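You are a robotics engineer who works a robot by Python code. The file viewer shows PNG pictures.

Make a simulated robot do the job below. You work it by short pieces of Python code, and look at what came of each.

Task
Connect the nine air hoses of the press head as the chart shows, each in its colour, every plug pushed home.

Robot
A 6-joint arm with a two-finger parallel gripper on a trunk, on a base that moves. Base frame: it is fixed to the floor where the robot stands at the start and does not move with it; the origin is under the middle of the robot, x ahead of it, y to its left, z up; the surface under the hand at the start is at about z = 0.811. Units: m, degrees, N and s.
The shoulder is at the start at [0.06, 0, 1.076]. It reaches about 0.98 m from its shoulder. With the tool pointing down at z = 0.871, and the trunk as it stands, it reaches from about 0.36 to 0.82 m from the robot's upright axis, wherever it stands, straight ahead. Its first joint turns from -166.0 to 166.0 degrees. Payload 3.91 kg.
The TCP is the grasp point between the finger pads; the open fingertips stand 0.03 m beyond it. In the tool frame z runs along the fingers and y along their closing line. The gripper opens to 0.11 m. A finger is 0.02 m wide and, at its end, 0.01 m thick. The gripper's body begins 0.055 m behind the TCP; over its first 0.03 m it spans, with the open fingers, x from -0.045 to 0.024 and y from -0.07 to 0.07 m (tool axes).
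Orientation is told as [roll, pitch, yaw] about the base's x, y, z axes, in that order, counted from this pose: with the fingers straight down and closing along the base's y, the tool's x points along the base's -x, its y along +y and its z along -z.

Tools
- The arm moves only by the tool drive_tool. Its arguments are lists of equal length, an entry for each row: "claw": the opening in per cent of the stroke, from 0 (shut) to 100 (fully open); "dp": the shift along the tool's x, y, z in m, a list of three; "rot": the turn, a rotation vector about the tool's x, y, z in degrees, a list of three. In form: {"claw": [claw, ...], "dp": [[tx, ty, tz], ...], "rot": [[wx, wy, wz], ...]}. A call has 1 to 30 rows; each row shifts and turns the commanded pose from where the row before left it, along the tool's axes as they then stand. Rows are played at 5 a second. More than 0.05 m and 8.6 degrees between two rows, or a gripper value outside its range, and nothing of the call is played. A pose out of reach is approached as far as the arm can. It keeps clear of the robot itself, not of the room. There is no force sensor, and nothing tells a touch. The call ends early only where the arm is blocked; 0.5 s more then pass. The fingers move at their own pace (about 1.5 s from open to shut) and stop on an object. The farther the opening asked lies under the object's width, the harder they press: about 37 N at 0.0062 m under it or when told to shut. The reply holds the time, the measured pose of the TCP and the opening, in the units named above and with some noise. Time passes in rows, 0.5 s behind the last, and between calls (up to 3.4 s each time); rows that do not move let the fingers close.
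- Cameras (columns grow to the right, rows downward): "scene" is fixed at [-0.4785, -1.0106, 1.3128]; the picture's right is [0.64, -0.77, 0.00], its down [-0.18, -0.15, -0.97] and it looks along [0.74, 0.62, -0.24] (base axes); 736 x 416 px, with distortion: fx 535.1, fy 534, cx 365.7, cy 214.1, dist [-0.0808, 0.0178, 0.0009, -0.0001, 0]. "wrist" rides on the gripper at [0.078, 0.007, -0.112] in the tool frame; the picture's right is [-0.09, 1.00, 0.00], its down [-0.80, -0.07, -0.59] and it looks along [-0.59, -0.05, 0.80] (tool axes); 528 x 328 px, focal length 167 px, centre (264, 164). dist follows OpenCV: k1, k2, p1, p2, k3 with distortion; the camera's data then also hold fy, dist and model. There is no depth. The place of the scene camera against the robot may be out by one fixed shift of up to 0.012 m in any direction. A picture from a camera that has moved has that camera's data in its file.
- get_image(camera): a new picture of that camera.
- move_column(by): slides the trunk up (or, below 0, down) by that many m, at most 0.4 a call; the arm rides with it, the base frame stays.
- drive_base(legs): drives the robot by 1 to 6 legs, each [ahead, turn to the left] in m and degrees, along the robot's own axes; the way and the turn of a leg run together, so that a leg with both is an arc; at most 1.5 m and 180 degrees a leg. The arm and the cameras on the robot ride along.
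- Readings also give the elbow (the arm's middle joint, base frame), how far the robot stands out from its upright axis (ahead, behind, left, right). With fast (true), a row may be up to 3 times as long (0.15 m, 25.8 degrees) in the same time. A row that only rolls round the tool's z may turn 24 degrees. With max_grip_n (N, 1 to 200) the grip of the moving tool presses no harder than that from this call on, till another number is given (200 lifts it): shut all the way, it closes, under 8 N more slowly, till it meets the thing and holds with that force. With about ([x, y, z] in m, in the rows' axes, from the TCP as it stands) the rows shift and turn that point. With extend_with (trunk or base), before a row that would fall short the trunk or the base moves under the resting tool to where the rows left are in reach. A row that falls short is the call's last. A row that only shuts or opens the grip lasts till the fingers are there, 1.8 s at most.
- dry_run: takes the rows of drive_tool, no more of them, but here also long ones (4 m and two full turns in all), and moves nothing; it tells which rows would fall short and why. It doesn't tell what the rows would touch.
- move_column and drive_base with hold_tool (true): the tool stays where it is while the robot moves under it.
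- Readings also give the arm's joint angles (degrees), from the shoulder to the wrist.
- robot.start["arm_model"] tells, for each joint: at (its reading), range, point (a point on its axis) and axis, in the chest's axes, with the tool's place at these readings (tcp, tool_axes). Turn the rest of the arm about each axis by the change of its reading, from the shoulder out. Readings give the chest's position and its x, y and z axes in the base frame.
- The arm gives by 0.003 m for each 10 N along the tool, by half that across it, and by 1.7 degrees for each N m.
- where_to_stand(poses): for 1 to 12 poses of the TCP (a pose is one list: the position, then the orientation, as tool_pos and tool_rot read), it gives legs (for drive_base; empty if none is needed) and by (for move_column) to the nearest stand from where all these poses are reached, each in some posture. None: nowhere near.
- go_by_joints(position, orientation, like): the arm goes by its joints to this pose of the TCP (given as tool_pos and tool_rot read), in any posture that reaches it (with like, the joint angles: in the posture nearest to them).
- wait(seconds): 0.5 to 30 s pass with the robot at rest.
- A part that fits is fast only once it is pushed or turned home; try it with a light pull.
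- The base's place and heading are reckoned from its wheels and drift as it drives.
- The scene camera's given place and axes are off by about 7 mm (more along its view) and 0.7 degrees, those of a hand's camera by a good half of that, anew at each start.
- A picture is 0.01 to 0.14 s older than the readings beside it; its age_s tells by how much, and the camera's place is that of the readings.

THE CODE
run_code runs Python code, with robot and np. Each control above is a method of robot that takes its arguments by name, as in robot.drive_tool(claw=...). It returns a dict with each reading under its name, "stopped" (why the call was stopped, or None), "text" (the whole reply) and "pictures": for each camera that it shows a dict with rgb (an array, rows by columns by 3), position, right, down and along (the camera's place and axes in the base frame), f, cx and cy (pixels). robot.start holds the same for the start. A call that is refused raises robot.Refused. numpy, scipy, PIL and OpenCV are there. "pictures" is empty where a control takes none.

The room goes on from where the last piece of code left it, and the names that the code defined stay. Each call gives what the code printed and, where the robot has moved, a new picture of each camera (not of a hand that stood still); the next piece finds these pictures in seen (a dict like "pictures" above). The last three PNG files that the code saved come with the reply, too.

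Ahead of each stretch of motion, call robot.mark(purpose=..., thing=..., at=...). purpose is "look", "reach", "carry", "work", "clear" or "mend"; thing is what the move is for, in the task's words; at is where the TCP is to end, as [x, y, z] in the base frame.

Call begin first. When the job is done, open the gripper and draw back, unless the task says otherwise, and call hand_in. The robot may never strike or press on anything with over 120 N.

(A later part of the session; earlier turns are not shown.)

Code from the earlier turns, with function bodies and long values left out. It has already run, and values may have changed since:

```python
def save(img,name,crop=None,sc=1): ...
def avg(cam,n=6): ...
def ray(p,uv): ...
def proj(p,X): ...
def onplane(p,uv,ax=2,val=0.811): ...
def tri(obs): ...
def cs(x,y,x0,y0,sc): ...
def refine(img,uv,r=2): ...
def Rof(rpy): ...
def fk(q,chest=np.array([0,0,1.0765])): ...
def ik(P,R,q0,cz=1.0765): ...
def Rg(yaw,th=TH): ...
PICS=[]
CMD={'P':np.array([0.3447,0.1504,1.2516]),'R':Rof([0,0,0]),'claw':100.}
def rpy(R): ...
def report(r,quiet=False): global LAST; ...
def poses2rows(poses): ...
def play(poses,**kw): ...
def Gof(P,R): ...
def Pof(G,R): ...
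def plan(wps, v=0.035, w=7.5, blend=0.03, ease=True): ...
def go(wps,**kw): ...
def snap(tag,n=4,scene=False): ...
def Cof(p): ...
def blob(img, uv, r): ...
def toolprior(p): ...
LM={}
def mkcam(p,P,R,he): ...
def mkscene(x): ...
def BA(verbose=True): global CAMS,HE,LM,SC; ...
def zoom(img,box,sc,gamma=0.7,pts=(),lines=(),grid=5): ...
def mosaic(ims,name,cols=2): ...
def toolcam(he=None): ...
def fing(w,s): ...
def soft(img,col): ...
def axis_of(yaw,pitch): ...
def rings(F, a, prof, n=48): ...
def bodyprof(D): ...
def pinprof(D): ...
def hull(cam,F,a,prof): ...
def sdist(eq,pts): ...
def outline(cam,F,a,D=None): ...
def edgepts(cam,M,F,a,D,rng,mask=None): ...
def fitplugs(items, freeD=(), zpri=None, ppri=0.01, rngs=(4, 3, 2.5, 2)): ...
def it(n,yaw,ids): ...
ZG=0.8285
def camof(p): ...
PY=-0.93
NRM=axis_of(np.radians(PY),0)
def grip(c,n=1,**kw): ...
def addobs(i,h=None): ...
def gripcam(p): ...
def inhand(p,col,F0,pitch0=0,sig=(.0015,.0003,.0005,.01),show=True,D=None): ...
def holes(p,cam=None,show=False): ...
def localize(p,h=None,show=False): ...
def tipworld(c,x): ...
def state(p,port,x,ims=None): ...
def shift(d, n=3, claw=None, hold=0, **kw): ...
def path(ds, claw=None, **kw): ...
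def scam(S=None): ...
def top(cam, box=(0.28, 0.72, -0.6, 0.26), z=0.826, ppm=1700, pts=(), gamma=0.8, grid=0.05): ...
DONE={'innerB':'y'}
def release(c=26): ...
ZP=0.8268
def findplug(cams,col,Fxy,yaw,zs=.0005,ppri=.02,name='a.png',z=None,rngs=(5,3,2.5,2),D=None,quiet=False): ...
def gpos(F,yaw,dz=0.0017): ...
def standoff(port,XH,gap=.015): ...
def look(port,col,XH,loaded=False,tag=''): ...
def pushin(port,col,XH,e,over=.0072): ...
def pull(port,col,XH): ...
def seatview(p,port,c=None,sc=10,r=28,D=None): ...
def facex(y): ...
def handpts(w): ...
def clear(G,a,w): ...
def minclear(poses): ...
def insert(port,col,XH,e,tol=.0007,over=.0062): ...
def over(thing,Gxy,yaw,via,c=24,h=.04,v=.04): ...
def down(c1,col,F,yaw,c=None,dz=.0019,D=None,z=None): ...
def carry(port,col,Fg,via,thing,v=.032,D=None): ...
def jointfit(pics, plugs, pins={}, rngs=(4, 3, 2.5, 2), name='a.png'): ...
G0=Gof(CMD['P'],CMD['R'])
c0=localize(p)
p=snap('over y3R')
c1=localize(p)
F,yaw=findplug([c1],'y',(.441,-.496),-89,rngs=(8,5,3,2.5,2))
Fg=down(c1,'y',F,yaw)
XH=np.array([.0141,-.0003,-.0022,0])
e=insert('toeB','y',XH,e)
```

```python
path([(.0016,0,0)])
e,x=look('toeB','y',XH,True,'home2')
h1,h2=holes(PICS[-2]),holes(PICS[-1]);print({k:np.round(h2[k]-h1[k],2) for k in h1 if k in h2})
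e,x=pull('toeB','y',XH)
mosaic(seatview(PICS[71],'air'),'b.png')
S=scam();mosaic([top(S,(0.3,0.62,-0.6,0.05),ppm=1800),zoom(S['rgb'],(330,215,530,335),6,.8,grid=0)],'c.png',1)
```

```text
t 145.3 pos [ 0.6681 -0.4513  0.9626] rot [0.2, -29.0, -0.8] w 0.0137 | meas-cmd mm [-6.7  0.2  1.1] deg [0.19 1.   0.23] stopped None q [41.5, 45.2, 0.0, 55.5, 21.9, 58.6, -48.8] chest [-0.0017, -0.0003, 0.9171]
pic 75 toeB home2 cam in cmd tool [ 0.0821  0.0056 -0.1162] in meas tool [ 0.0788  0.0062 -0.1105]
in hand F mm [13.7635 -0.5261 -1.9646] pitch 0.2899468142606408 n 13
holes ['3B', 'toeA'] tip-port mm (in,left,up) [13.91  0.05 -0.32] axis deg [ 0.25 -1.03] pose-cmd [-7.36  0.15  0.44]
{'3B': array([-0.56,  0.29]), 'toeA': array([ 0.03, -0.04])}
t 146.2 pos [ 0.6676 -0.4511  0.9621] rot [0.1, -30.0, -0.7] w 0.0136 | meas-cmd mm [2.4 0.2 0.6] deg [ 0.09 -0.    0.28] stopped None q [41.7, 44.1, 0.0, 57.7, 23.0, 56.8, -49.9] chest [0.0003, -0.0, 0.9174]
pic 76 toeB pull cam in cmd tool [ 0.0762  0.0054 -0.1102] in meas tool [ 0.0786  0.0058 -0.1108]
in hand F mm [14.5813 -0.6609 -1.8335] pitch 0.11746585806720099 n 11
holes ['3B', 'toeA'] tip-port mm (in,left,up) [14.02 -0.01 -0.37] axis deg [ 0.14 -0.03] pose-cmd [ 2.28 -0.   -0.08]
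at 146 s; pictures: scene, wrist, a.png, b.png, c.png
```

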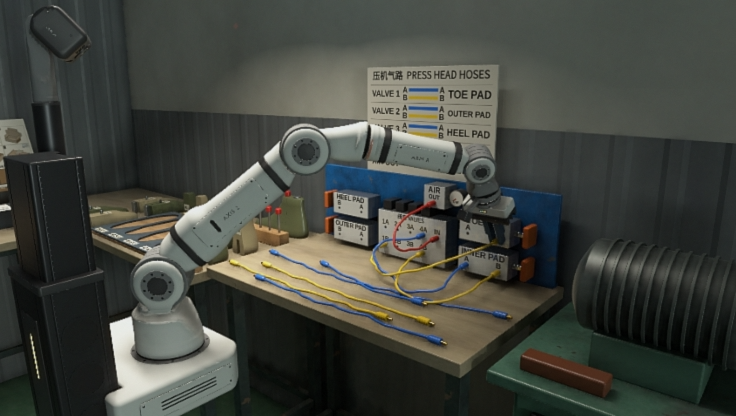

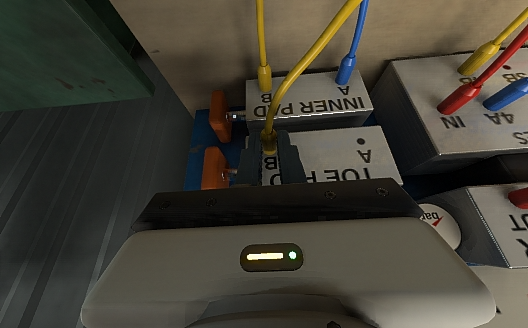

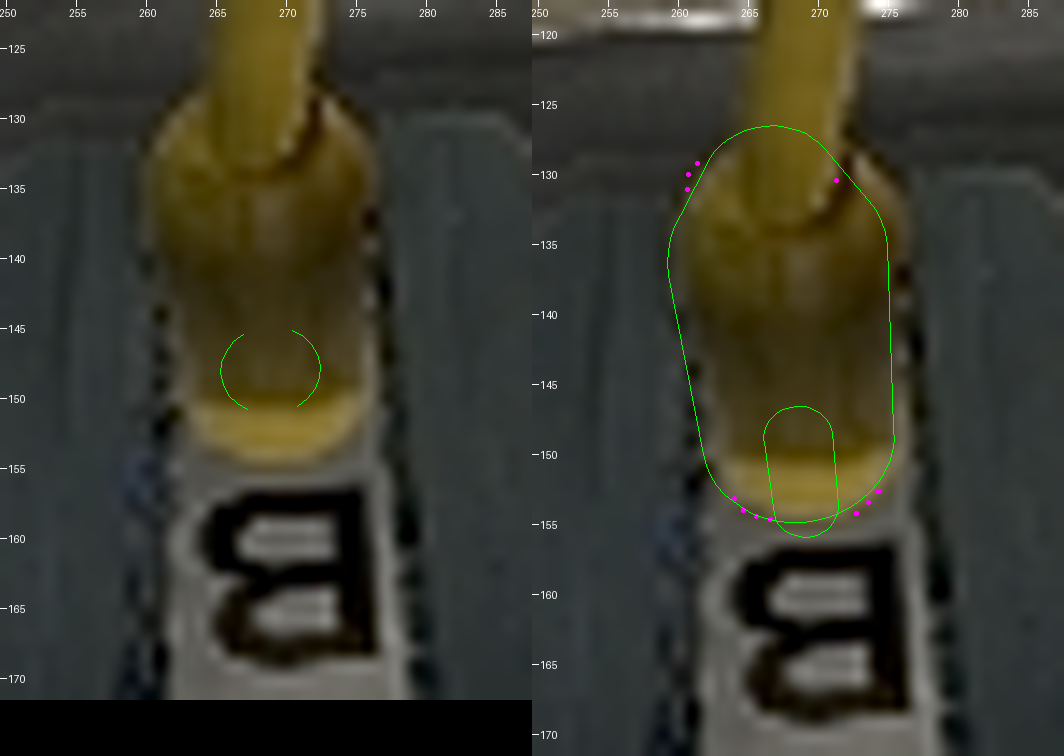

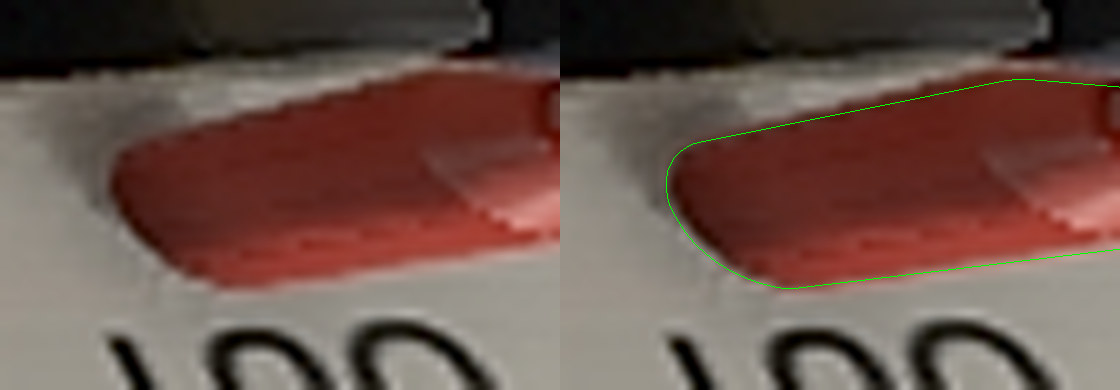

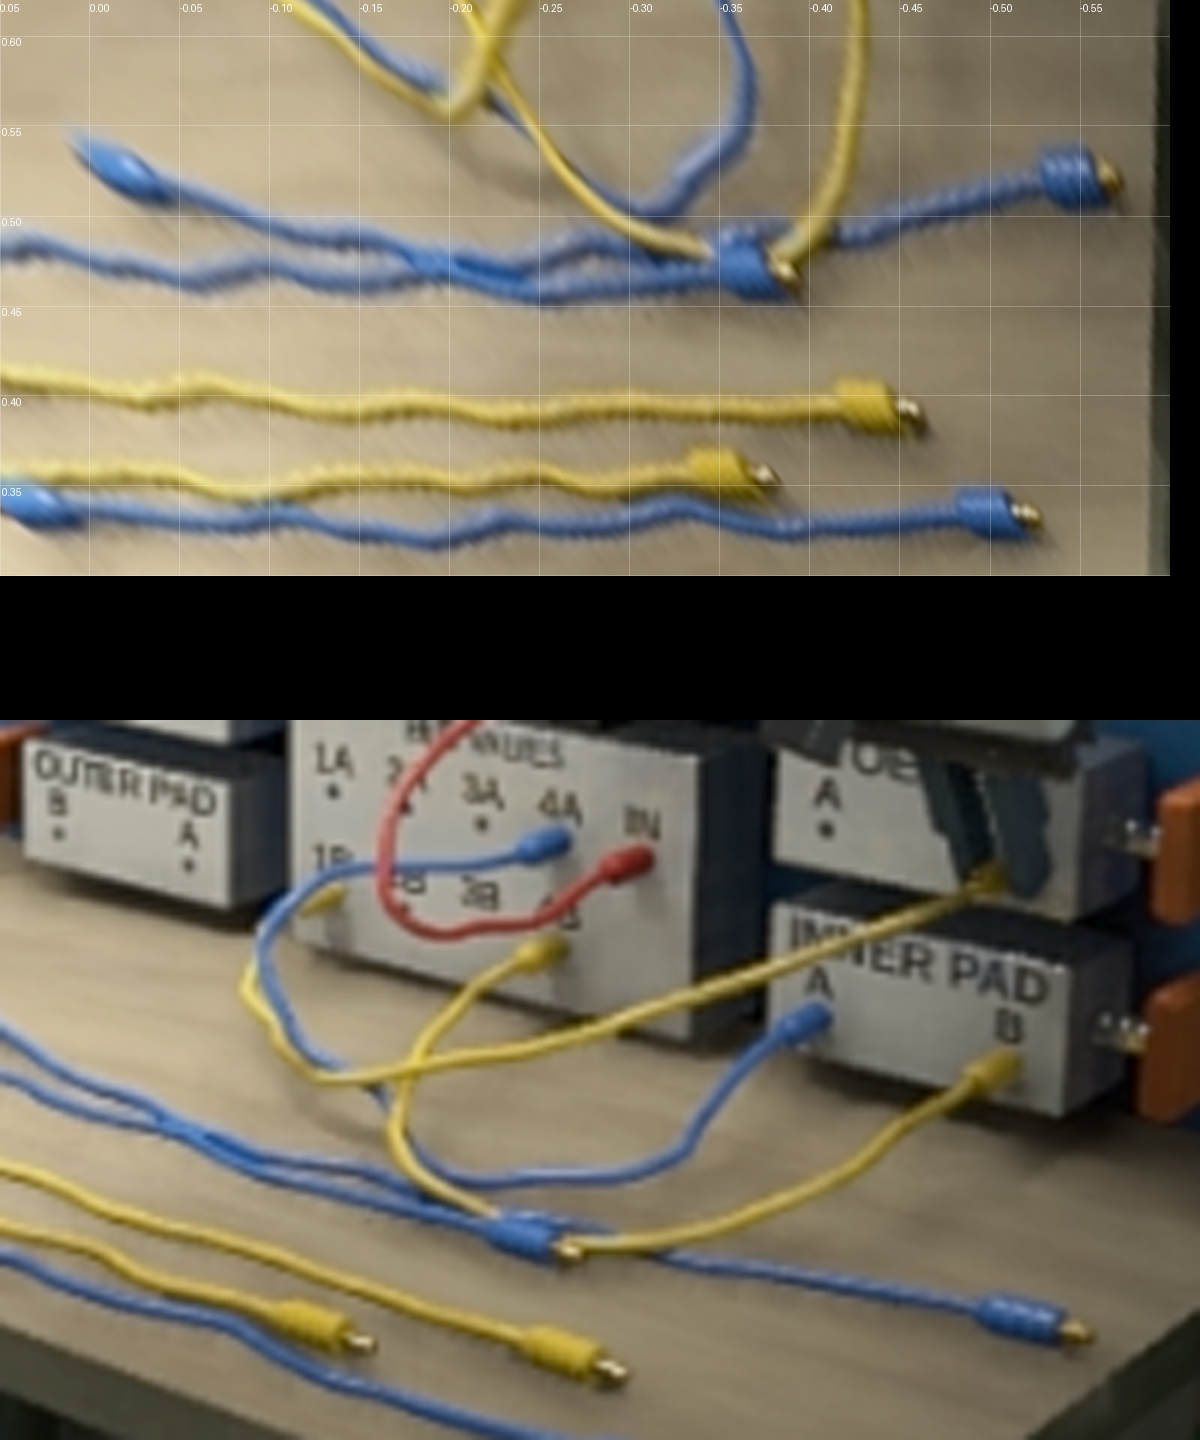

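```python
DONE['toeB']='y'
release(20)
c1=over('blue hose, right plug',(.521,-.547),-86,[((0.565,-0.51,.94),-45)],c=24)
F,yaw=findplug([c1],'b',(.5215,-.561),-86,rngs=(8,5,3,2.5,2))
```

```text
t 146.7 pos [ 0.667  -0.4499  0.9623] rot [0.0, -30.0, -0.8] w 0.0216 | meas-cmd mm [1.8 1.4 0.8] deg [ 0.   -0.    0.13] stopped None q [41.8, 44.0, 0.0, 58.0, 23.1, 56.6, -50.0] chest [-0.0002, 0.0001, 0.9174]
{'tip': 12, 'finger': 25, 'root': 52, 'rail': 45, 'lump': 24, 'cam': 148, 'wrist': 101}
t 150.2 pos [ 0.5204 -0.5278  0.8915] rot [0.2, -29.6, -86.0] w 0.0255 | meas-cmd mm [0.7 0.2 0.5] deg [ 0.41 -0.15  0.1 ] stopped None q [43.3, 38.2, 0.0, 79.6, -29.2, 43.2, 60.8] chest [-0.0002, 0.0001, 0.9174]
pic 77 over blue hose, right plug cam in cmd tool [ 0.0768  0.0078 -0.111 ] in meas tool [ 0.0776  0.0074 -0.11  ]
F [ 0.5194 -0.5604  0.8268] yaw -86.0 pitch -0.7 bias 0.09 n [58] rms 0.2
at 150 s; pictures: scene, wrist, b.png, a.png
```

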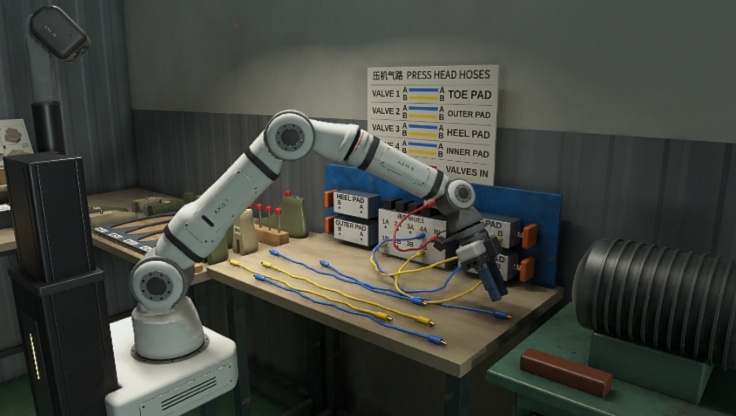

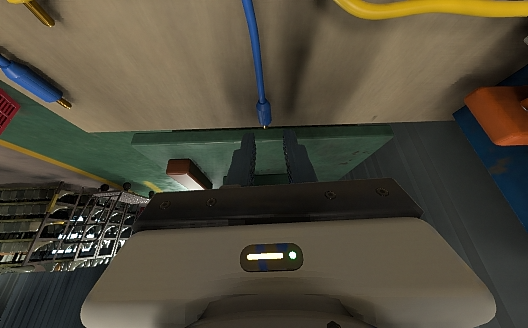

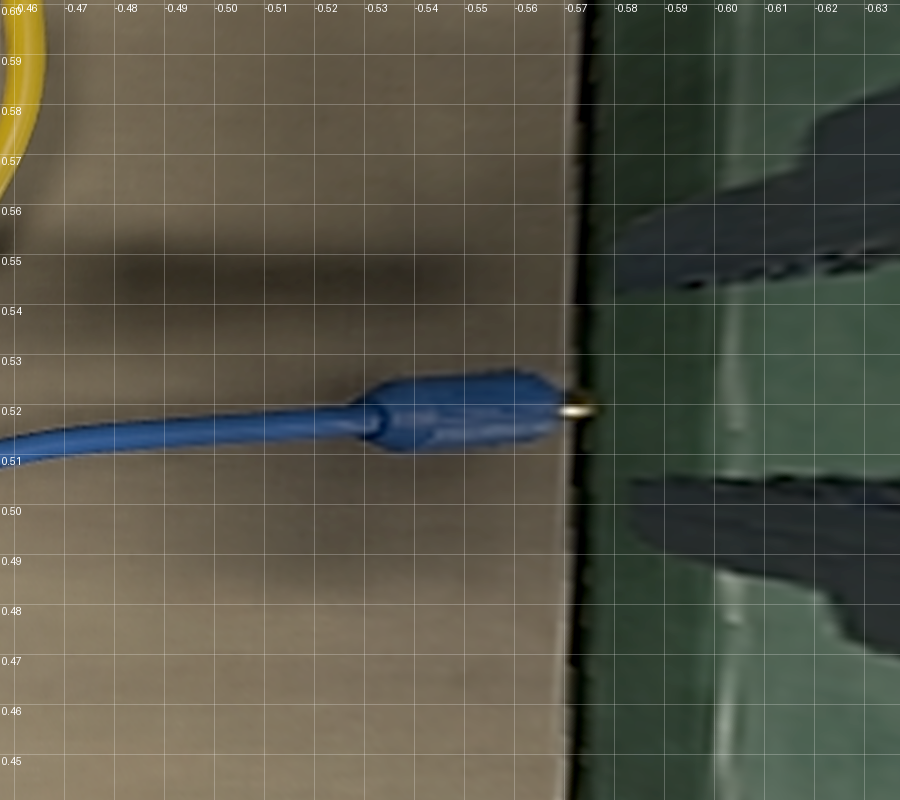

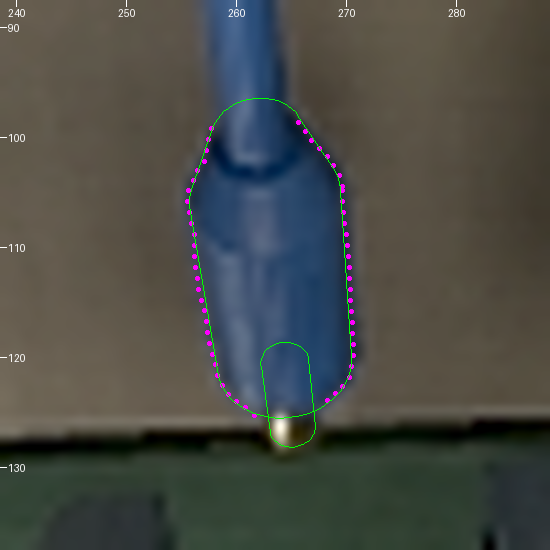

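```python
Fg=down(c1,'b',F,yaw,dz=.0015)
if abs(Fg[0]-.0145)<.0025 and abs(Fg[1])<.004:
    grip(0)
    p=snap('gripped');x,im=inhand(p,'b',[Fg[0],0,Fg[2]],sig=(.003,.0003,.0003,.01));im.save('b.png')
    XH=np.array([x[0]+.0002,0,x[2],0])
    robot.mark(purpose='carry',thing='blue hose, right plug, to TOE PAD A',at=list(Pof(LM['toeA']-NRM*XH[0],Rg(PY))))
    go([((0.505,-0.546,.846),(0,-30,-90),0),((0.425,-0.53,.862),(0,-30,-104),0),((0.42,-0.49,.94),(0,-30,-88),0)],v=.03,blend=.03)
    p=snap('b3 swung');S=scam();mosaic([zoom(S['rgb'],(300,200,520,345),7,.8,grid=0)],'c.png',1)
```

```text
t 151.5 pos [ 0.519  -0.5331  0.8504] rot [0.2, -29.6, -86.0] w 0.0255 | meas-cmd mm [ 1.5 -0.1 -0.4] deg [ 0.41 -0.15  0.06] stopped None q [43.8, 40.9, 0.0, 81.2, -31.5, 39.1, 63.6] chest [-0.0001, -0.0, 0.9174]
pic 78 at plug cam in cmd tool [ 0.0768  0.0083 -0.1114] in meas tool [ 0.0776  0.0071 -0.1113]
F [ 0.5193 -0.561   0.8263] yaw -86.3 pitch -0.5 bias 0.06 n [58, 52] rms 0.21
F in grip frame [14.9657 -1.3569 -1.6171] G real [ 0.5196 -0.546   0.828 ]
t 152.3 pos [ 0.5189 -0.5329  0.8502] rot [0.2, -29.9, -86.1] w 0.0131 | meas-cmd mm [ 1.4  0.1 -0.6] deg [ 0.11 -0.17 -0.04] stopped None q [43.8, 41.0, 0.0, 81.2, -31.6, 39.1, 63.7] chest [-0.0002, 0.0001, 0.9174]
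pic 79 gripped cam in cmd tool [ 0.077   0.0082 -0.1114] in meas tool [ 0.0769  0.0069 -0.1118]
in hand F mm [14.3172  0.0377 -1.7327] pitch -0.18719630855480898 n 16
t 154.5 pos [ 0.4216 -0.4772  0.963 ] rot [-0.3, -29.8, -87.7] w 0.013 | meas-cmd mm [ 2.1 -0.2  0.5] deg [0.19 0.27 0.15] stopped None q [46.4, 20.2, 0.0, 97.5, -29.1, 43.0, 59.6] chest [-0.0008, -0.0011, 0.9169]
pic 80 b3 swung cam in cmd tool [ 0.0763  0.011  -0.1117] in meas tool [ 0.0771  0.0091 -0.1112]
at 155 s; pictures: scene, wrist, a.png, b.png, c.png
```

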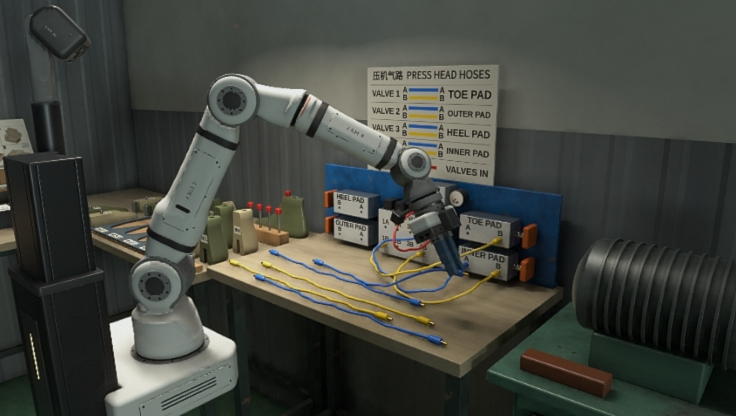

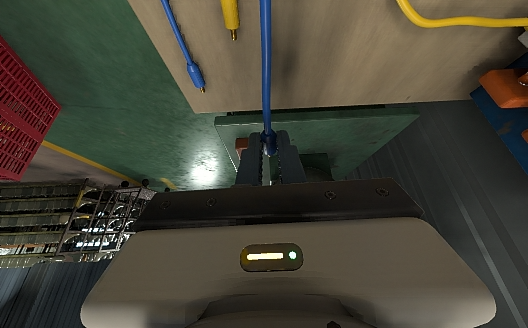

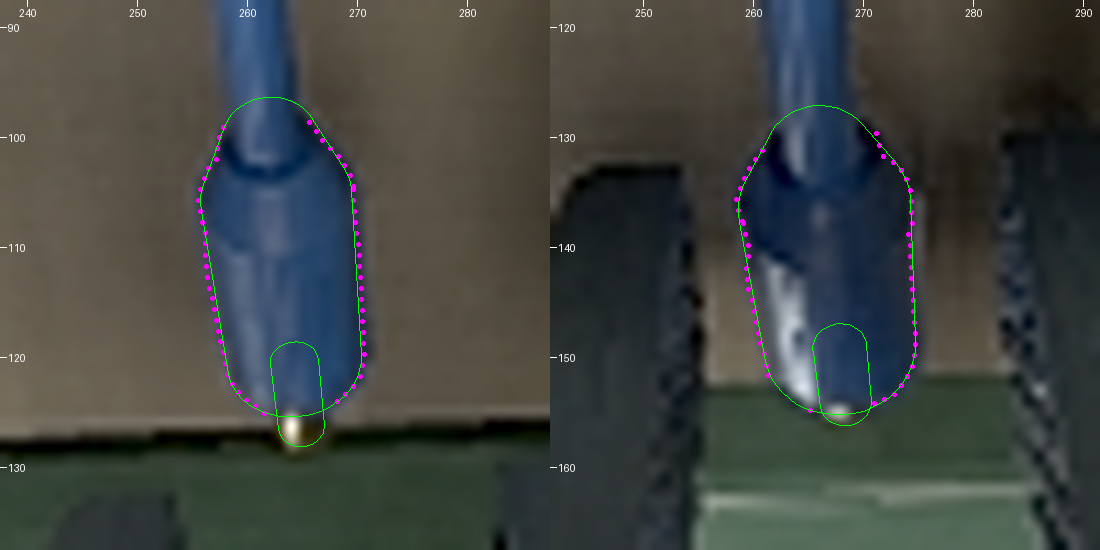

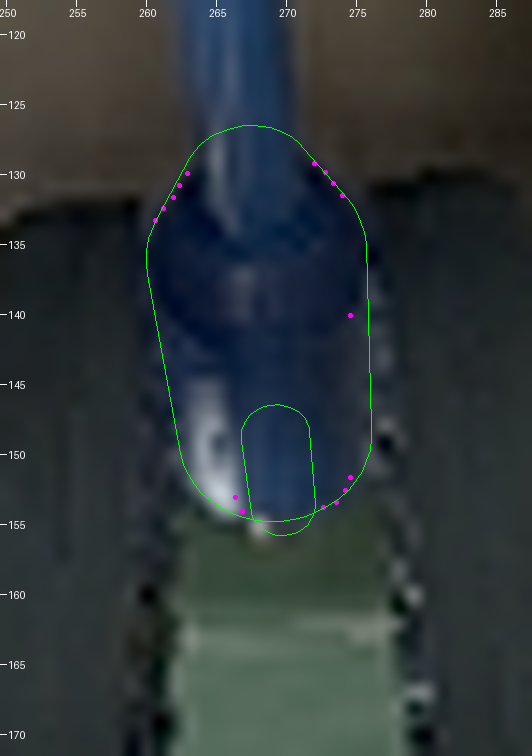

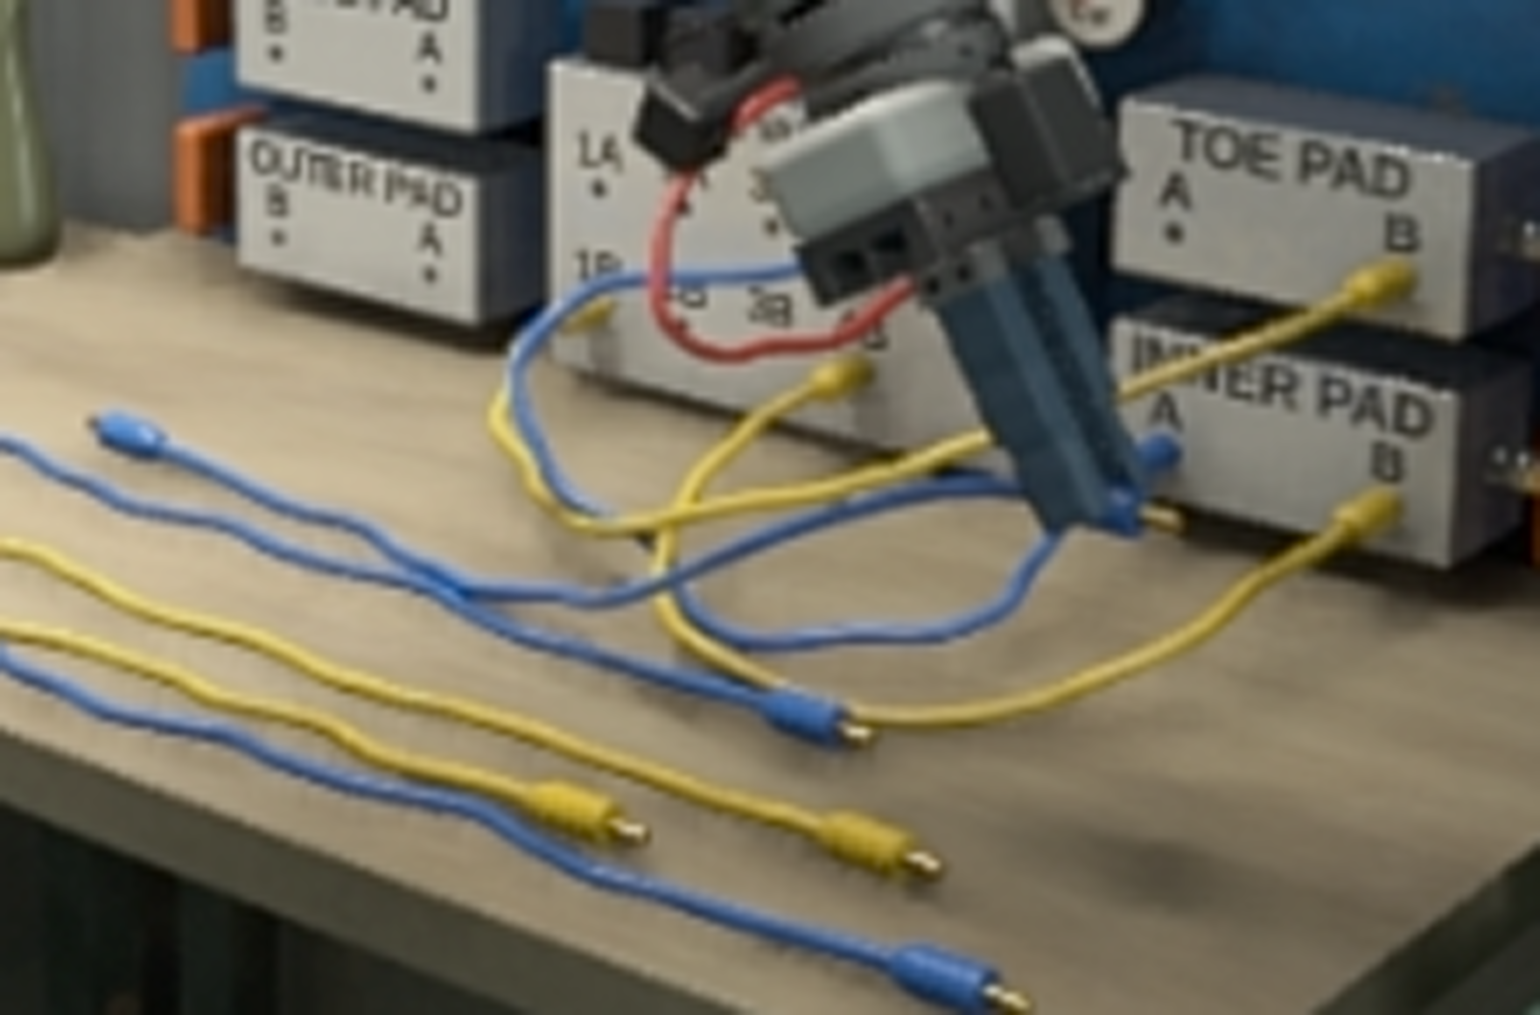

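```python
CMD['P']=CMD['P']+[.001,0,0]
Gs=standoff('toeA',XH)
ps=plan([((0.52,-0.42,.965),(0,-30,-48),0),((0.60,-0.37,.95),(0,-30,-10),0),(Gs-NRM*.02,(0,-30,PY),0),(Gs,(0,-30,PY),0)],v=.032,blend=.03);print(minclear(ps));play(ps)
e,x=look('toeA','b',XH)
```

```text
{'tip': 32, 'finger': 45, 'root': 73, 'rail': 65, 'lump': 44, 'cam': 169, 'wrist': 122}
t 158.1 pos [ 0.6391 -0.3605  0.962 ] rot [0.1, -29.8, -1.2] w 0.013 | meas-cmd mm [-0.4  0.3  0.7] deg [ 0.09  0.2  -0.22] stopped None q [37.0, 31.2, 0.0, 80.2, 23.9, 46.4, -49.1] chest [-0.0005, -0.0013, 0.9169]
pic 81 toeA  cam in cmd tool [ 0.0766  0.0067 -0.1123] in meas tool [ 0.077   0.006  -0.1113]
in hand F mm [14.8144  0.1474 -1.8584] pitch -0.1264913853977852 n 16
holes ['1A', '2A', '3A', '2B', '3B', 'toeA'] tip-port mm (in,left,up) [-15.6    0.09   0.67] axis deg [-0.17 -0.22] pose-cmd [-0.59  0.17  0.77]
at 158 s; pictures: scene, wrist, a.png
```

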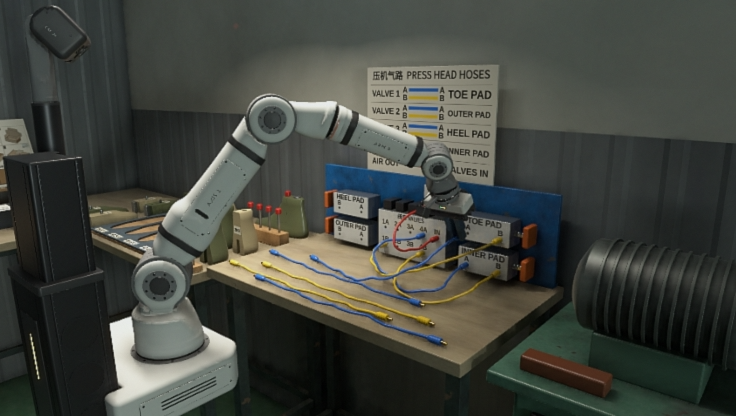

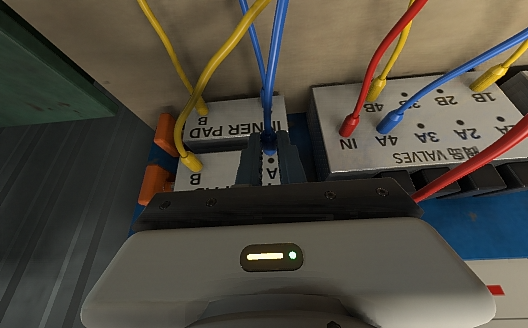

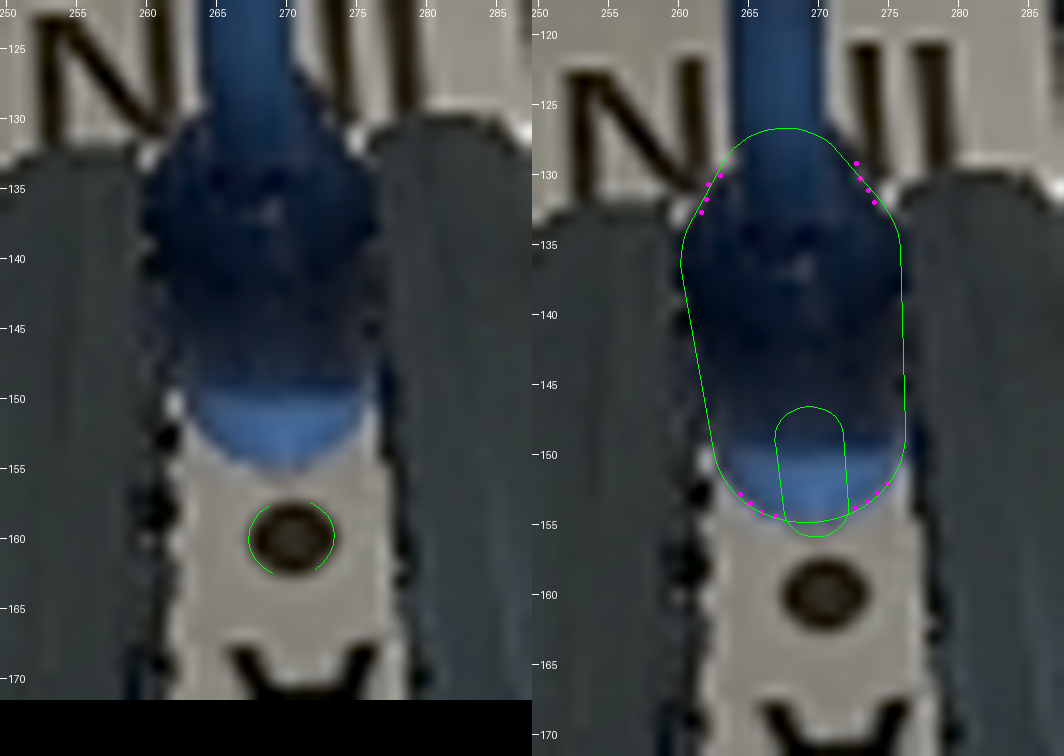

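```python
e[2]*=1.5
e=insert('toeA','b',XH,e,over=.007)
```

```text
t 159.3 pos [ 0.6523 -0.3605  0.9619] rot [0.2, -29.9, -0.8] w 0.013 | meas-cmd mm [-0.6  0.6  1. ] deg [0.17 0.1  0.23] stopped None q [36.3, 32.8, 0.0, 77.4, 23.4, 47.4, -48.1] chest [-0.0005, -0.0012, 0.9169]
pic 82 toeA mouth cam in cmd tool [ 0.076   0.007  -0.1128] in meas tool [ 0.0762  0.007  -0.1115]
in hand F mm [15.1068  0.1588 -1.8613] pitch -0.18283057662740393 n 16
holes ['1A', '2A', '3A', '2B', '3B'] tip-port mm (in,left,up) [-1.8  1.   0.8] axis deg [ 0.3  -0.14] pose-cmd [-0.18  0.92  1.27]
t 160.6 pos [ 0.6598 -0.3616  0.961 ] rot [0.3, -29.8, -0.7] w 0.013 | meas-cmd mm [-2.4  0.4  0.6] deg [0.26 0.2  0.38] stopped None q [35.9, 34.0, 0.0, 75.6, 23.0, 48.0, -47.4] chest [-0.0008, -0.0011, 0.9169]
pic 83 toeA half cam in cmd tool [ 0.0788  0.0059 -0.1137] in meas tool [ 0.0774  0.0066 -0.1116]
in hand F mm [15.0291  0.1012 -1.8921] pitch -0.19553995707849525 n 17
holes ['2A', '3A', '2B', '3B'] tip-port mm (in,left,up) [ 5.43 -0.25  0.02] axis deg [ 0.4  -0.24] pose-cmd [-2.25  0.35  1.09]
t 161.8 pos [ 0.6681 -0.3623  0.962 ] rot [0.4, -29.0, -0.8] w 0.013 | meas-cmd mm [-6.9 -0.1  1.6] deg [0.36 0.99 0.33] stopped None q [35.4, 35.5, 0.0, 72.9, 21.7, 49.5, -45.6] chest [-0.0009, 0.0012, 0.9171]
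pic 84 toeA home cam in cmd tool [ 0.0812  0.0058 -0.1174] in meas tool [ 0.078   0.0071 -0.1111]
in hand F mm [14.9789  0.0475 -1.8201] pitch -0.142039240288433 n 16
holes ['2A', '3A', '2B', '3B'] tip-port mm (in,left,up) [13.11 -0.25  0.2 ] axis deg [ 0.41 -0.98] pose-cmd [-7.36  0.43  1.62]
at 162 s; pictures: scene, wrist, a.png
```

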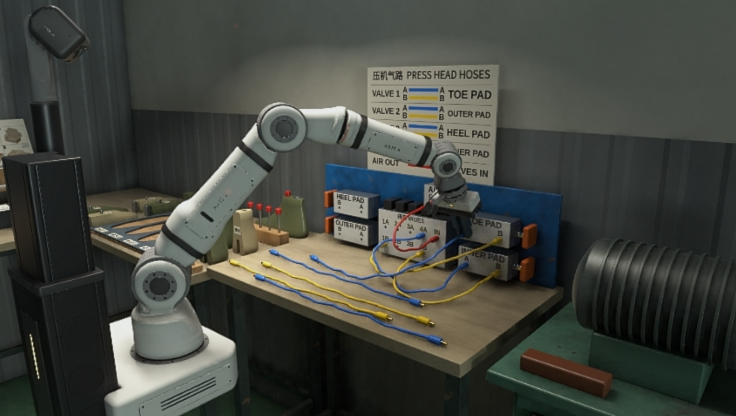

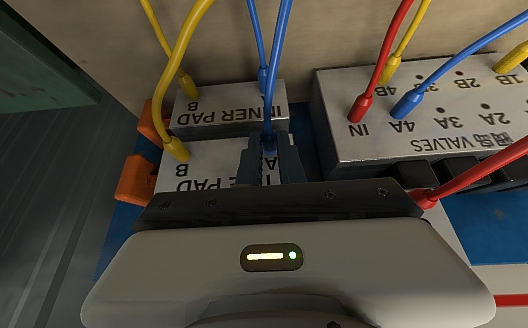

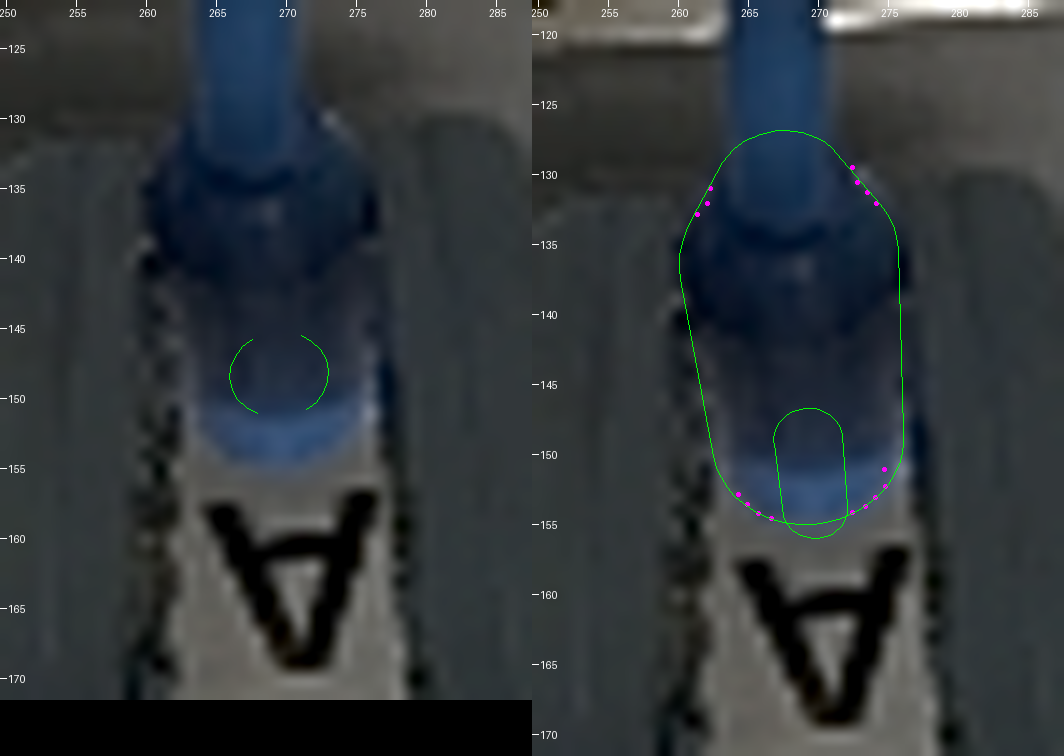

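```python
e,x=pull('toeA','b',XH)
mosaic(seatview(PICS[-1],'toeB')+seatview(PICS[-1],'1B'),'b.png')
S=scam();top(S).save('c.png')
```

```text
t 162.6 pos [ 0.6687 -0.3621  0.9623] rot [0.1, -30.1, -0.8] w 0.013 | meas-cmd mm [ 3.3 -0.1  1.9] deg [ 0.09 -0.1   0.18] stopped None q [35.6, 34.6, 0.0, 74.6, 23.0, 47.8, -46.9] chest [0.0006, 0.0001, 0.9176]
pic 85 toeA pull cam in cmd tool [ 0.0758  0.0053 -0.1099] in meas tool [ 0.0794  0.0058 -0.11  ]
in hand F mm [14.8325  0.0337 -1.8423] pitch -0.12815426306977842 n 16
holes ['2A', '3A', '2B', '3B'] tip-port mm (in,left,up) [12.94 -0.3   0.24] axis deg [0.33 0.07] pose-cmd [2.   0.28 1.17]
at 163 s; pictures: scene, wrist, a.png, b.png, c.png
```

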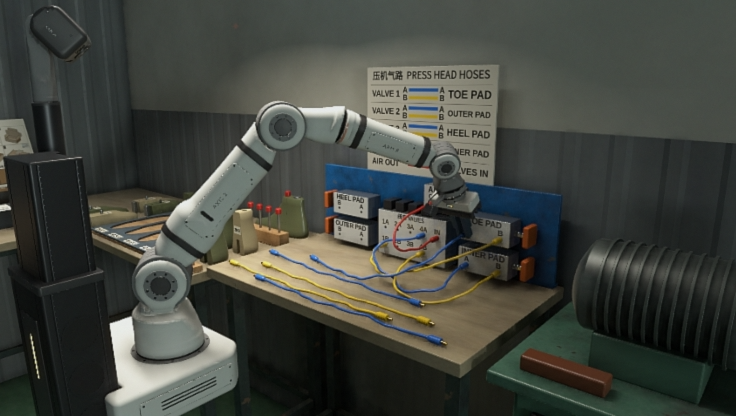

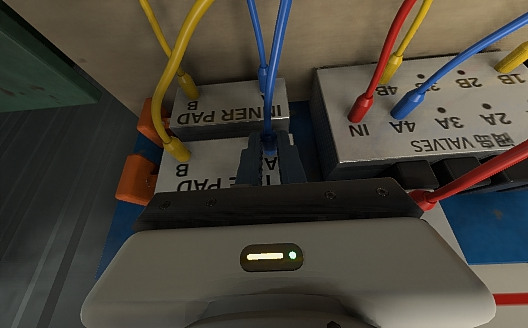

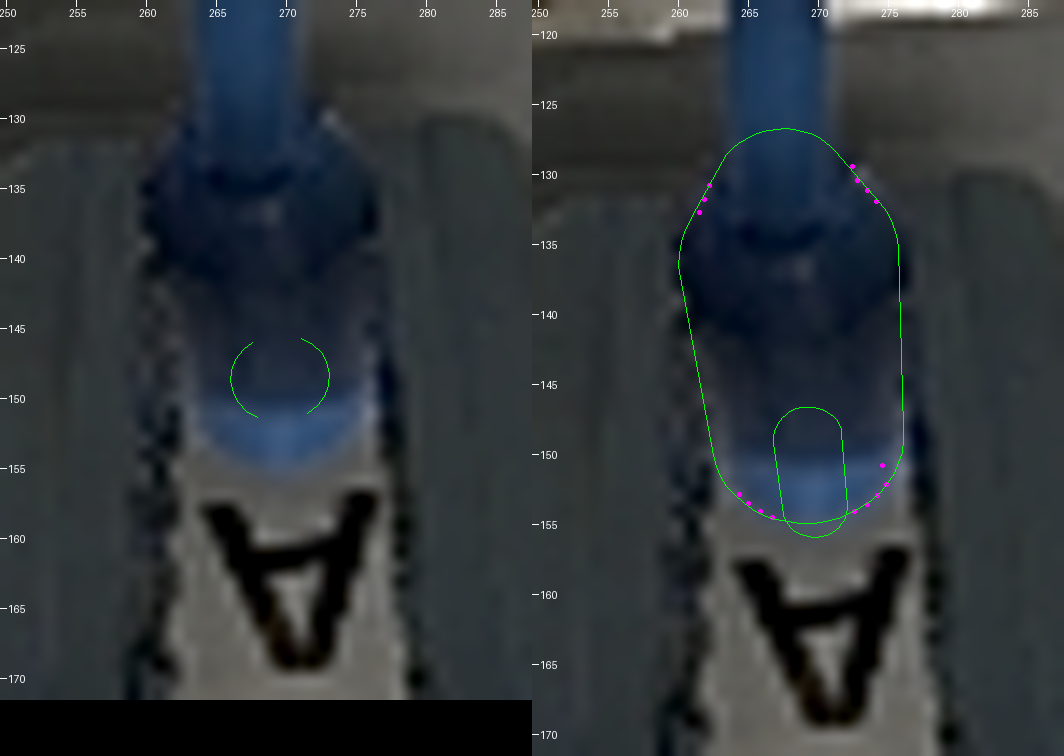

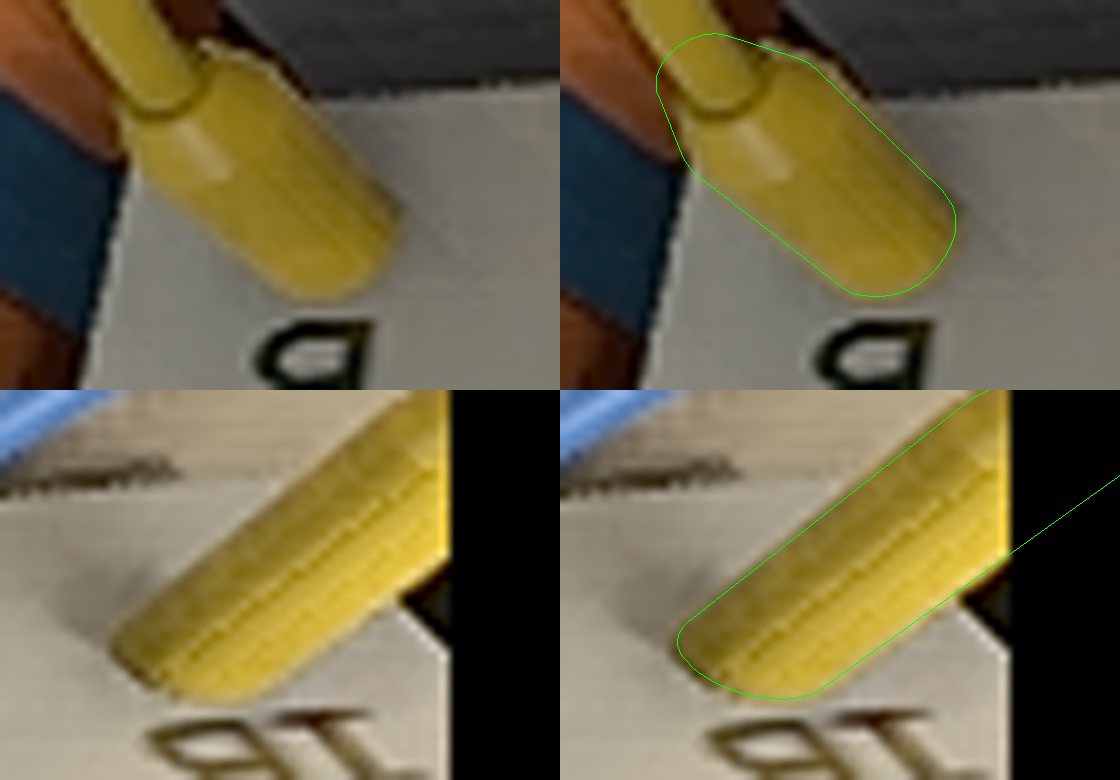

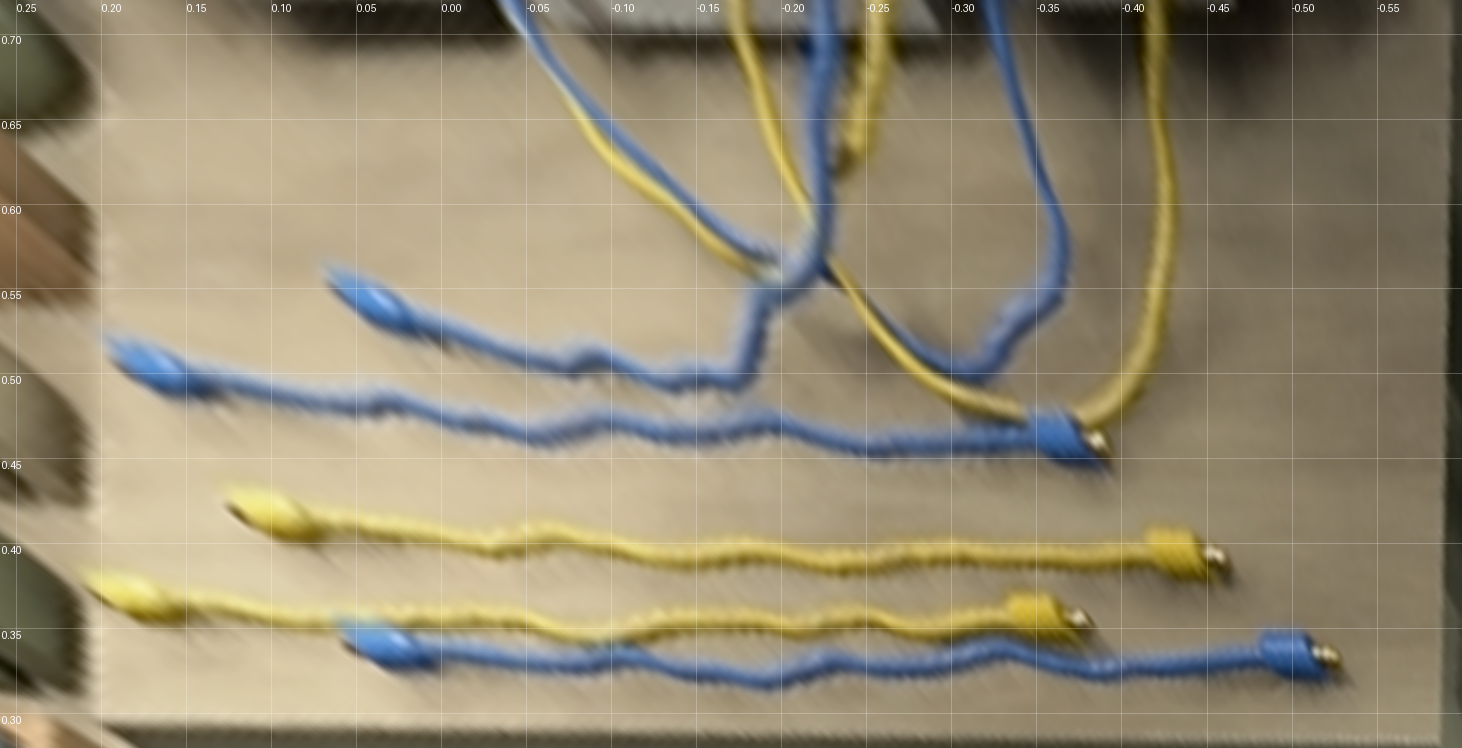

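```python
DONE['toeA']='b'
release(20)
CMD['P']=CMD['P']+[0,.0002,.0008]
G0=Gof(CMD['P'],CMD['R'])
robot.mark(purpose='reach',thing='blue hose, left plug',at=list(Pof([.54,.038,ZG],Rg(72))))
go([(G0+[-.022,0,.036],(0,-30,PY),20),((0.52,-0.345,1.0),(0,-30,0),22),((0.485,-0.17,0.965),(0,-30,20),24)],v=.045,blend=.07)
p=snap('valves view');cA=localize(p);SA=scam()
save(np.ascontiguousarray(p['rgb'][::-1,::-1]),'c.png',(100,120,500,328),4)
go([((0.52,-0.01,0.905),(0,-30,62),24),((0.538,0.032,ZG+.04),(0,-30,72),24)],v=.04,blend=.03)
p=snap('over b3L');c1=localize(p)
top(c1,(0.46,0.62,-0.05,0.13),ppm=4500,grid=.01,z=ZP).save('b.png')
F,yaw=findplug([c1],'b',(.544,.051),72,rngs=(8,5,3,2.5,2))
```

```text
t 163.4 pos [ 0.6641 -0.3616  0.9614] rot [0.0, -30.2, -0.8] w 0.0221 | meas-cmd mm [-1.3  0.4  1. ] deg [-0.   -0.2   0.13] stopped None q [35.8, 34.2, 0.0, 75.3, 23.2, 47.4, -47.3] chest [0.0016, 0.0009, 0.9171]
t 166.0 pos [ 0.4722 -0.1748  0.9884] rot [0.4, -29.9, 19.9] w 0.0263 | meas-cmd mm [-0.6 -0.4  0.9] deg [0.29 0.21 0.1 ] stopped None q [33.6, 0.3, 0.0, 119.5, 33.6, 46.8, -74.1] chest [0.0015, 0.001, 0.9171]
pic 86 valves view cam in cmd tool [ 0.0791  0.0061 -0.112 ] in meas tool [ 0.0791  0.0068 -0.1108]
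t 168.6 pos [0.533  0.0198 0.8919] rot [-0.3, -30.2, 72.1] w 0.0263 | meas-cmd mm [-1.   0.2  0.9] deg [ 0.11 -0.31 -0.05] stopped None q [10.1, 16.2, 0.0, 116.3, 40.2, 50.4, -109.0] chest [0.0016, 0.0009, 0.9171]
pic 87 over b3L cam in cmd tool [ 0.0795  0.0089 -0.1128] in meas tool [ 0.0794  0.0076 -0.1123]
F [0.542  0.0465 0.8268] yaw 73.0 pitch -0.3 bias -0.08 n [59] rms 0.11
at 169 s; pictures: scene, wrist, c.png, b.png, a.png
```

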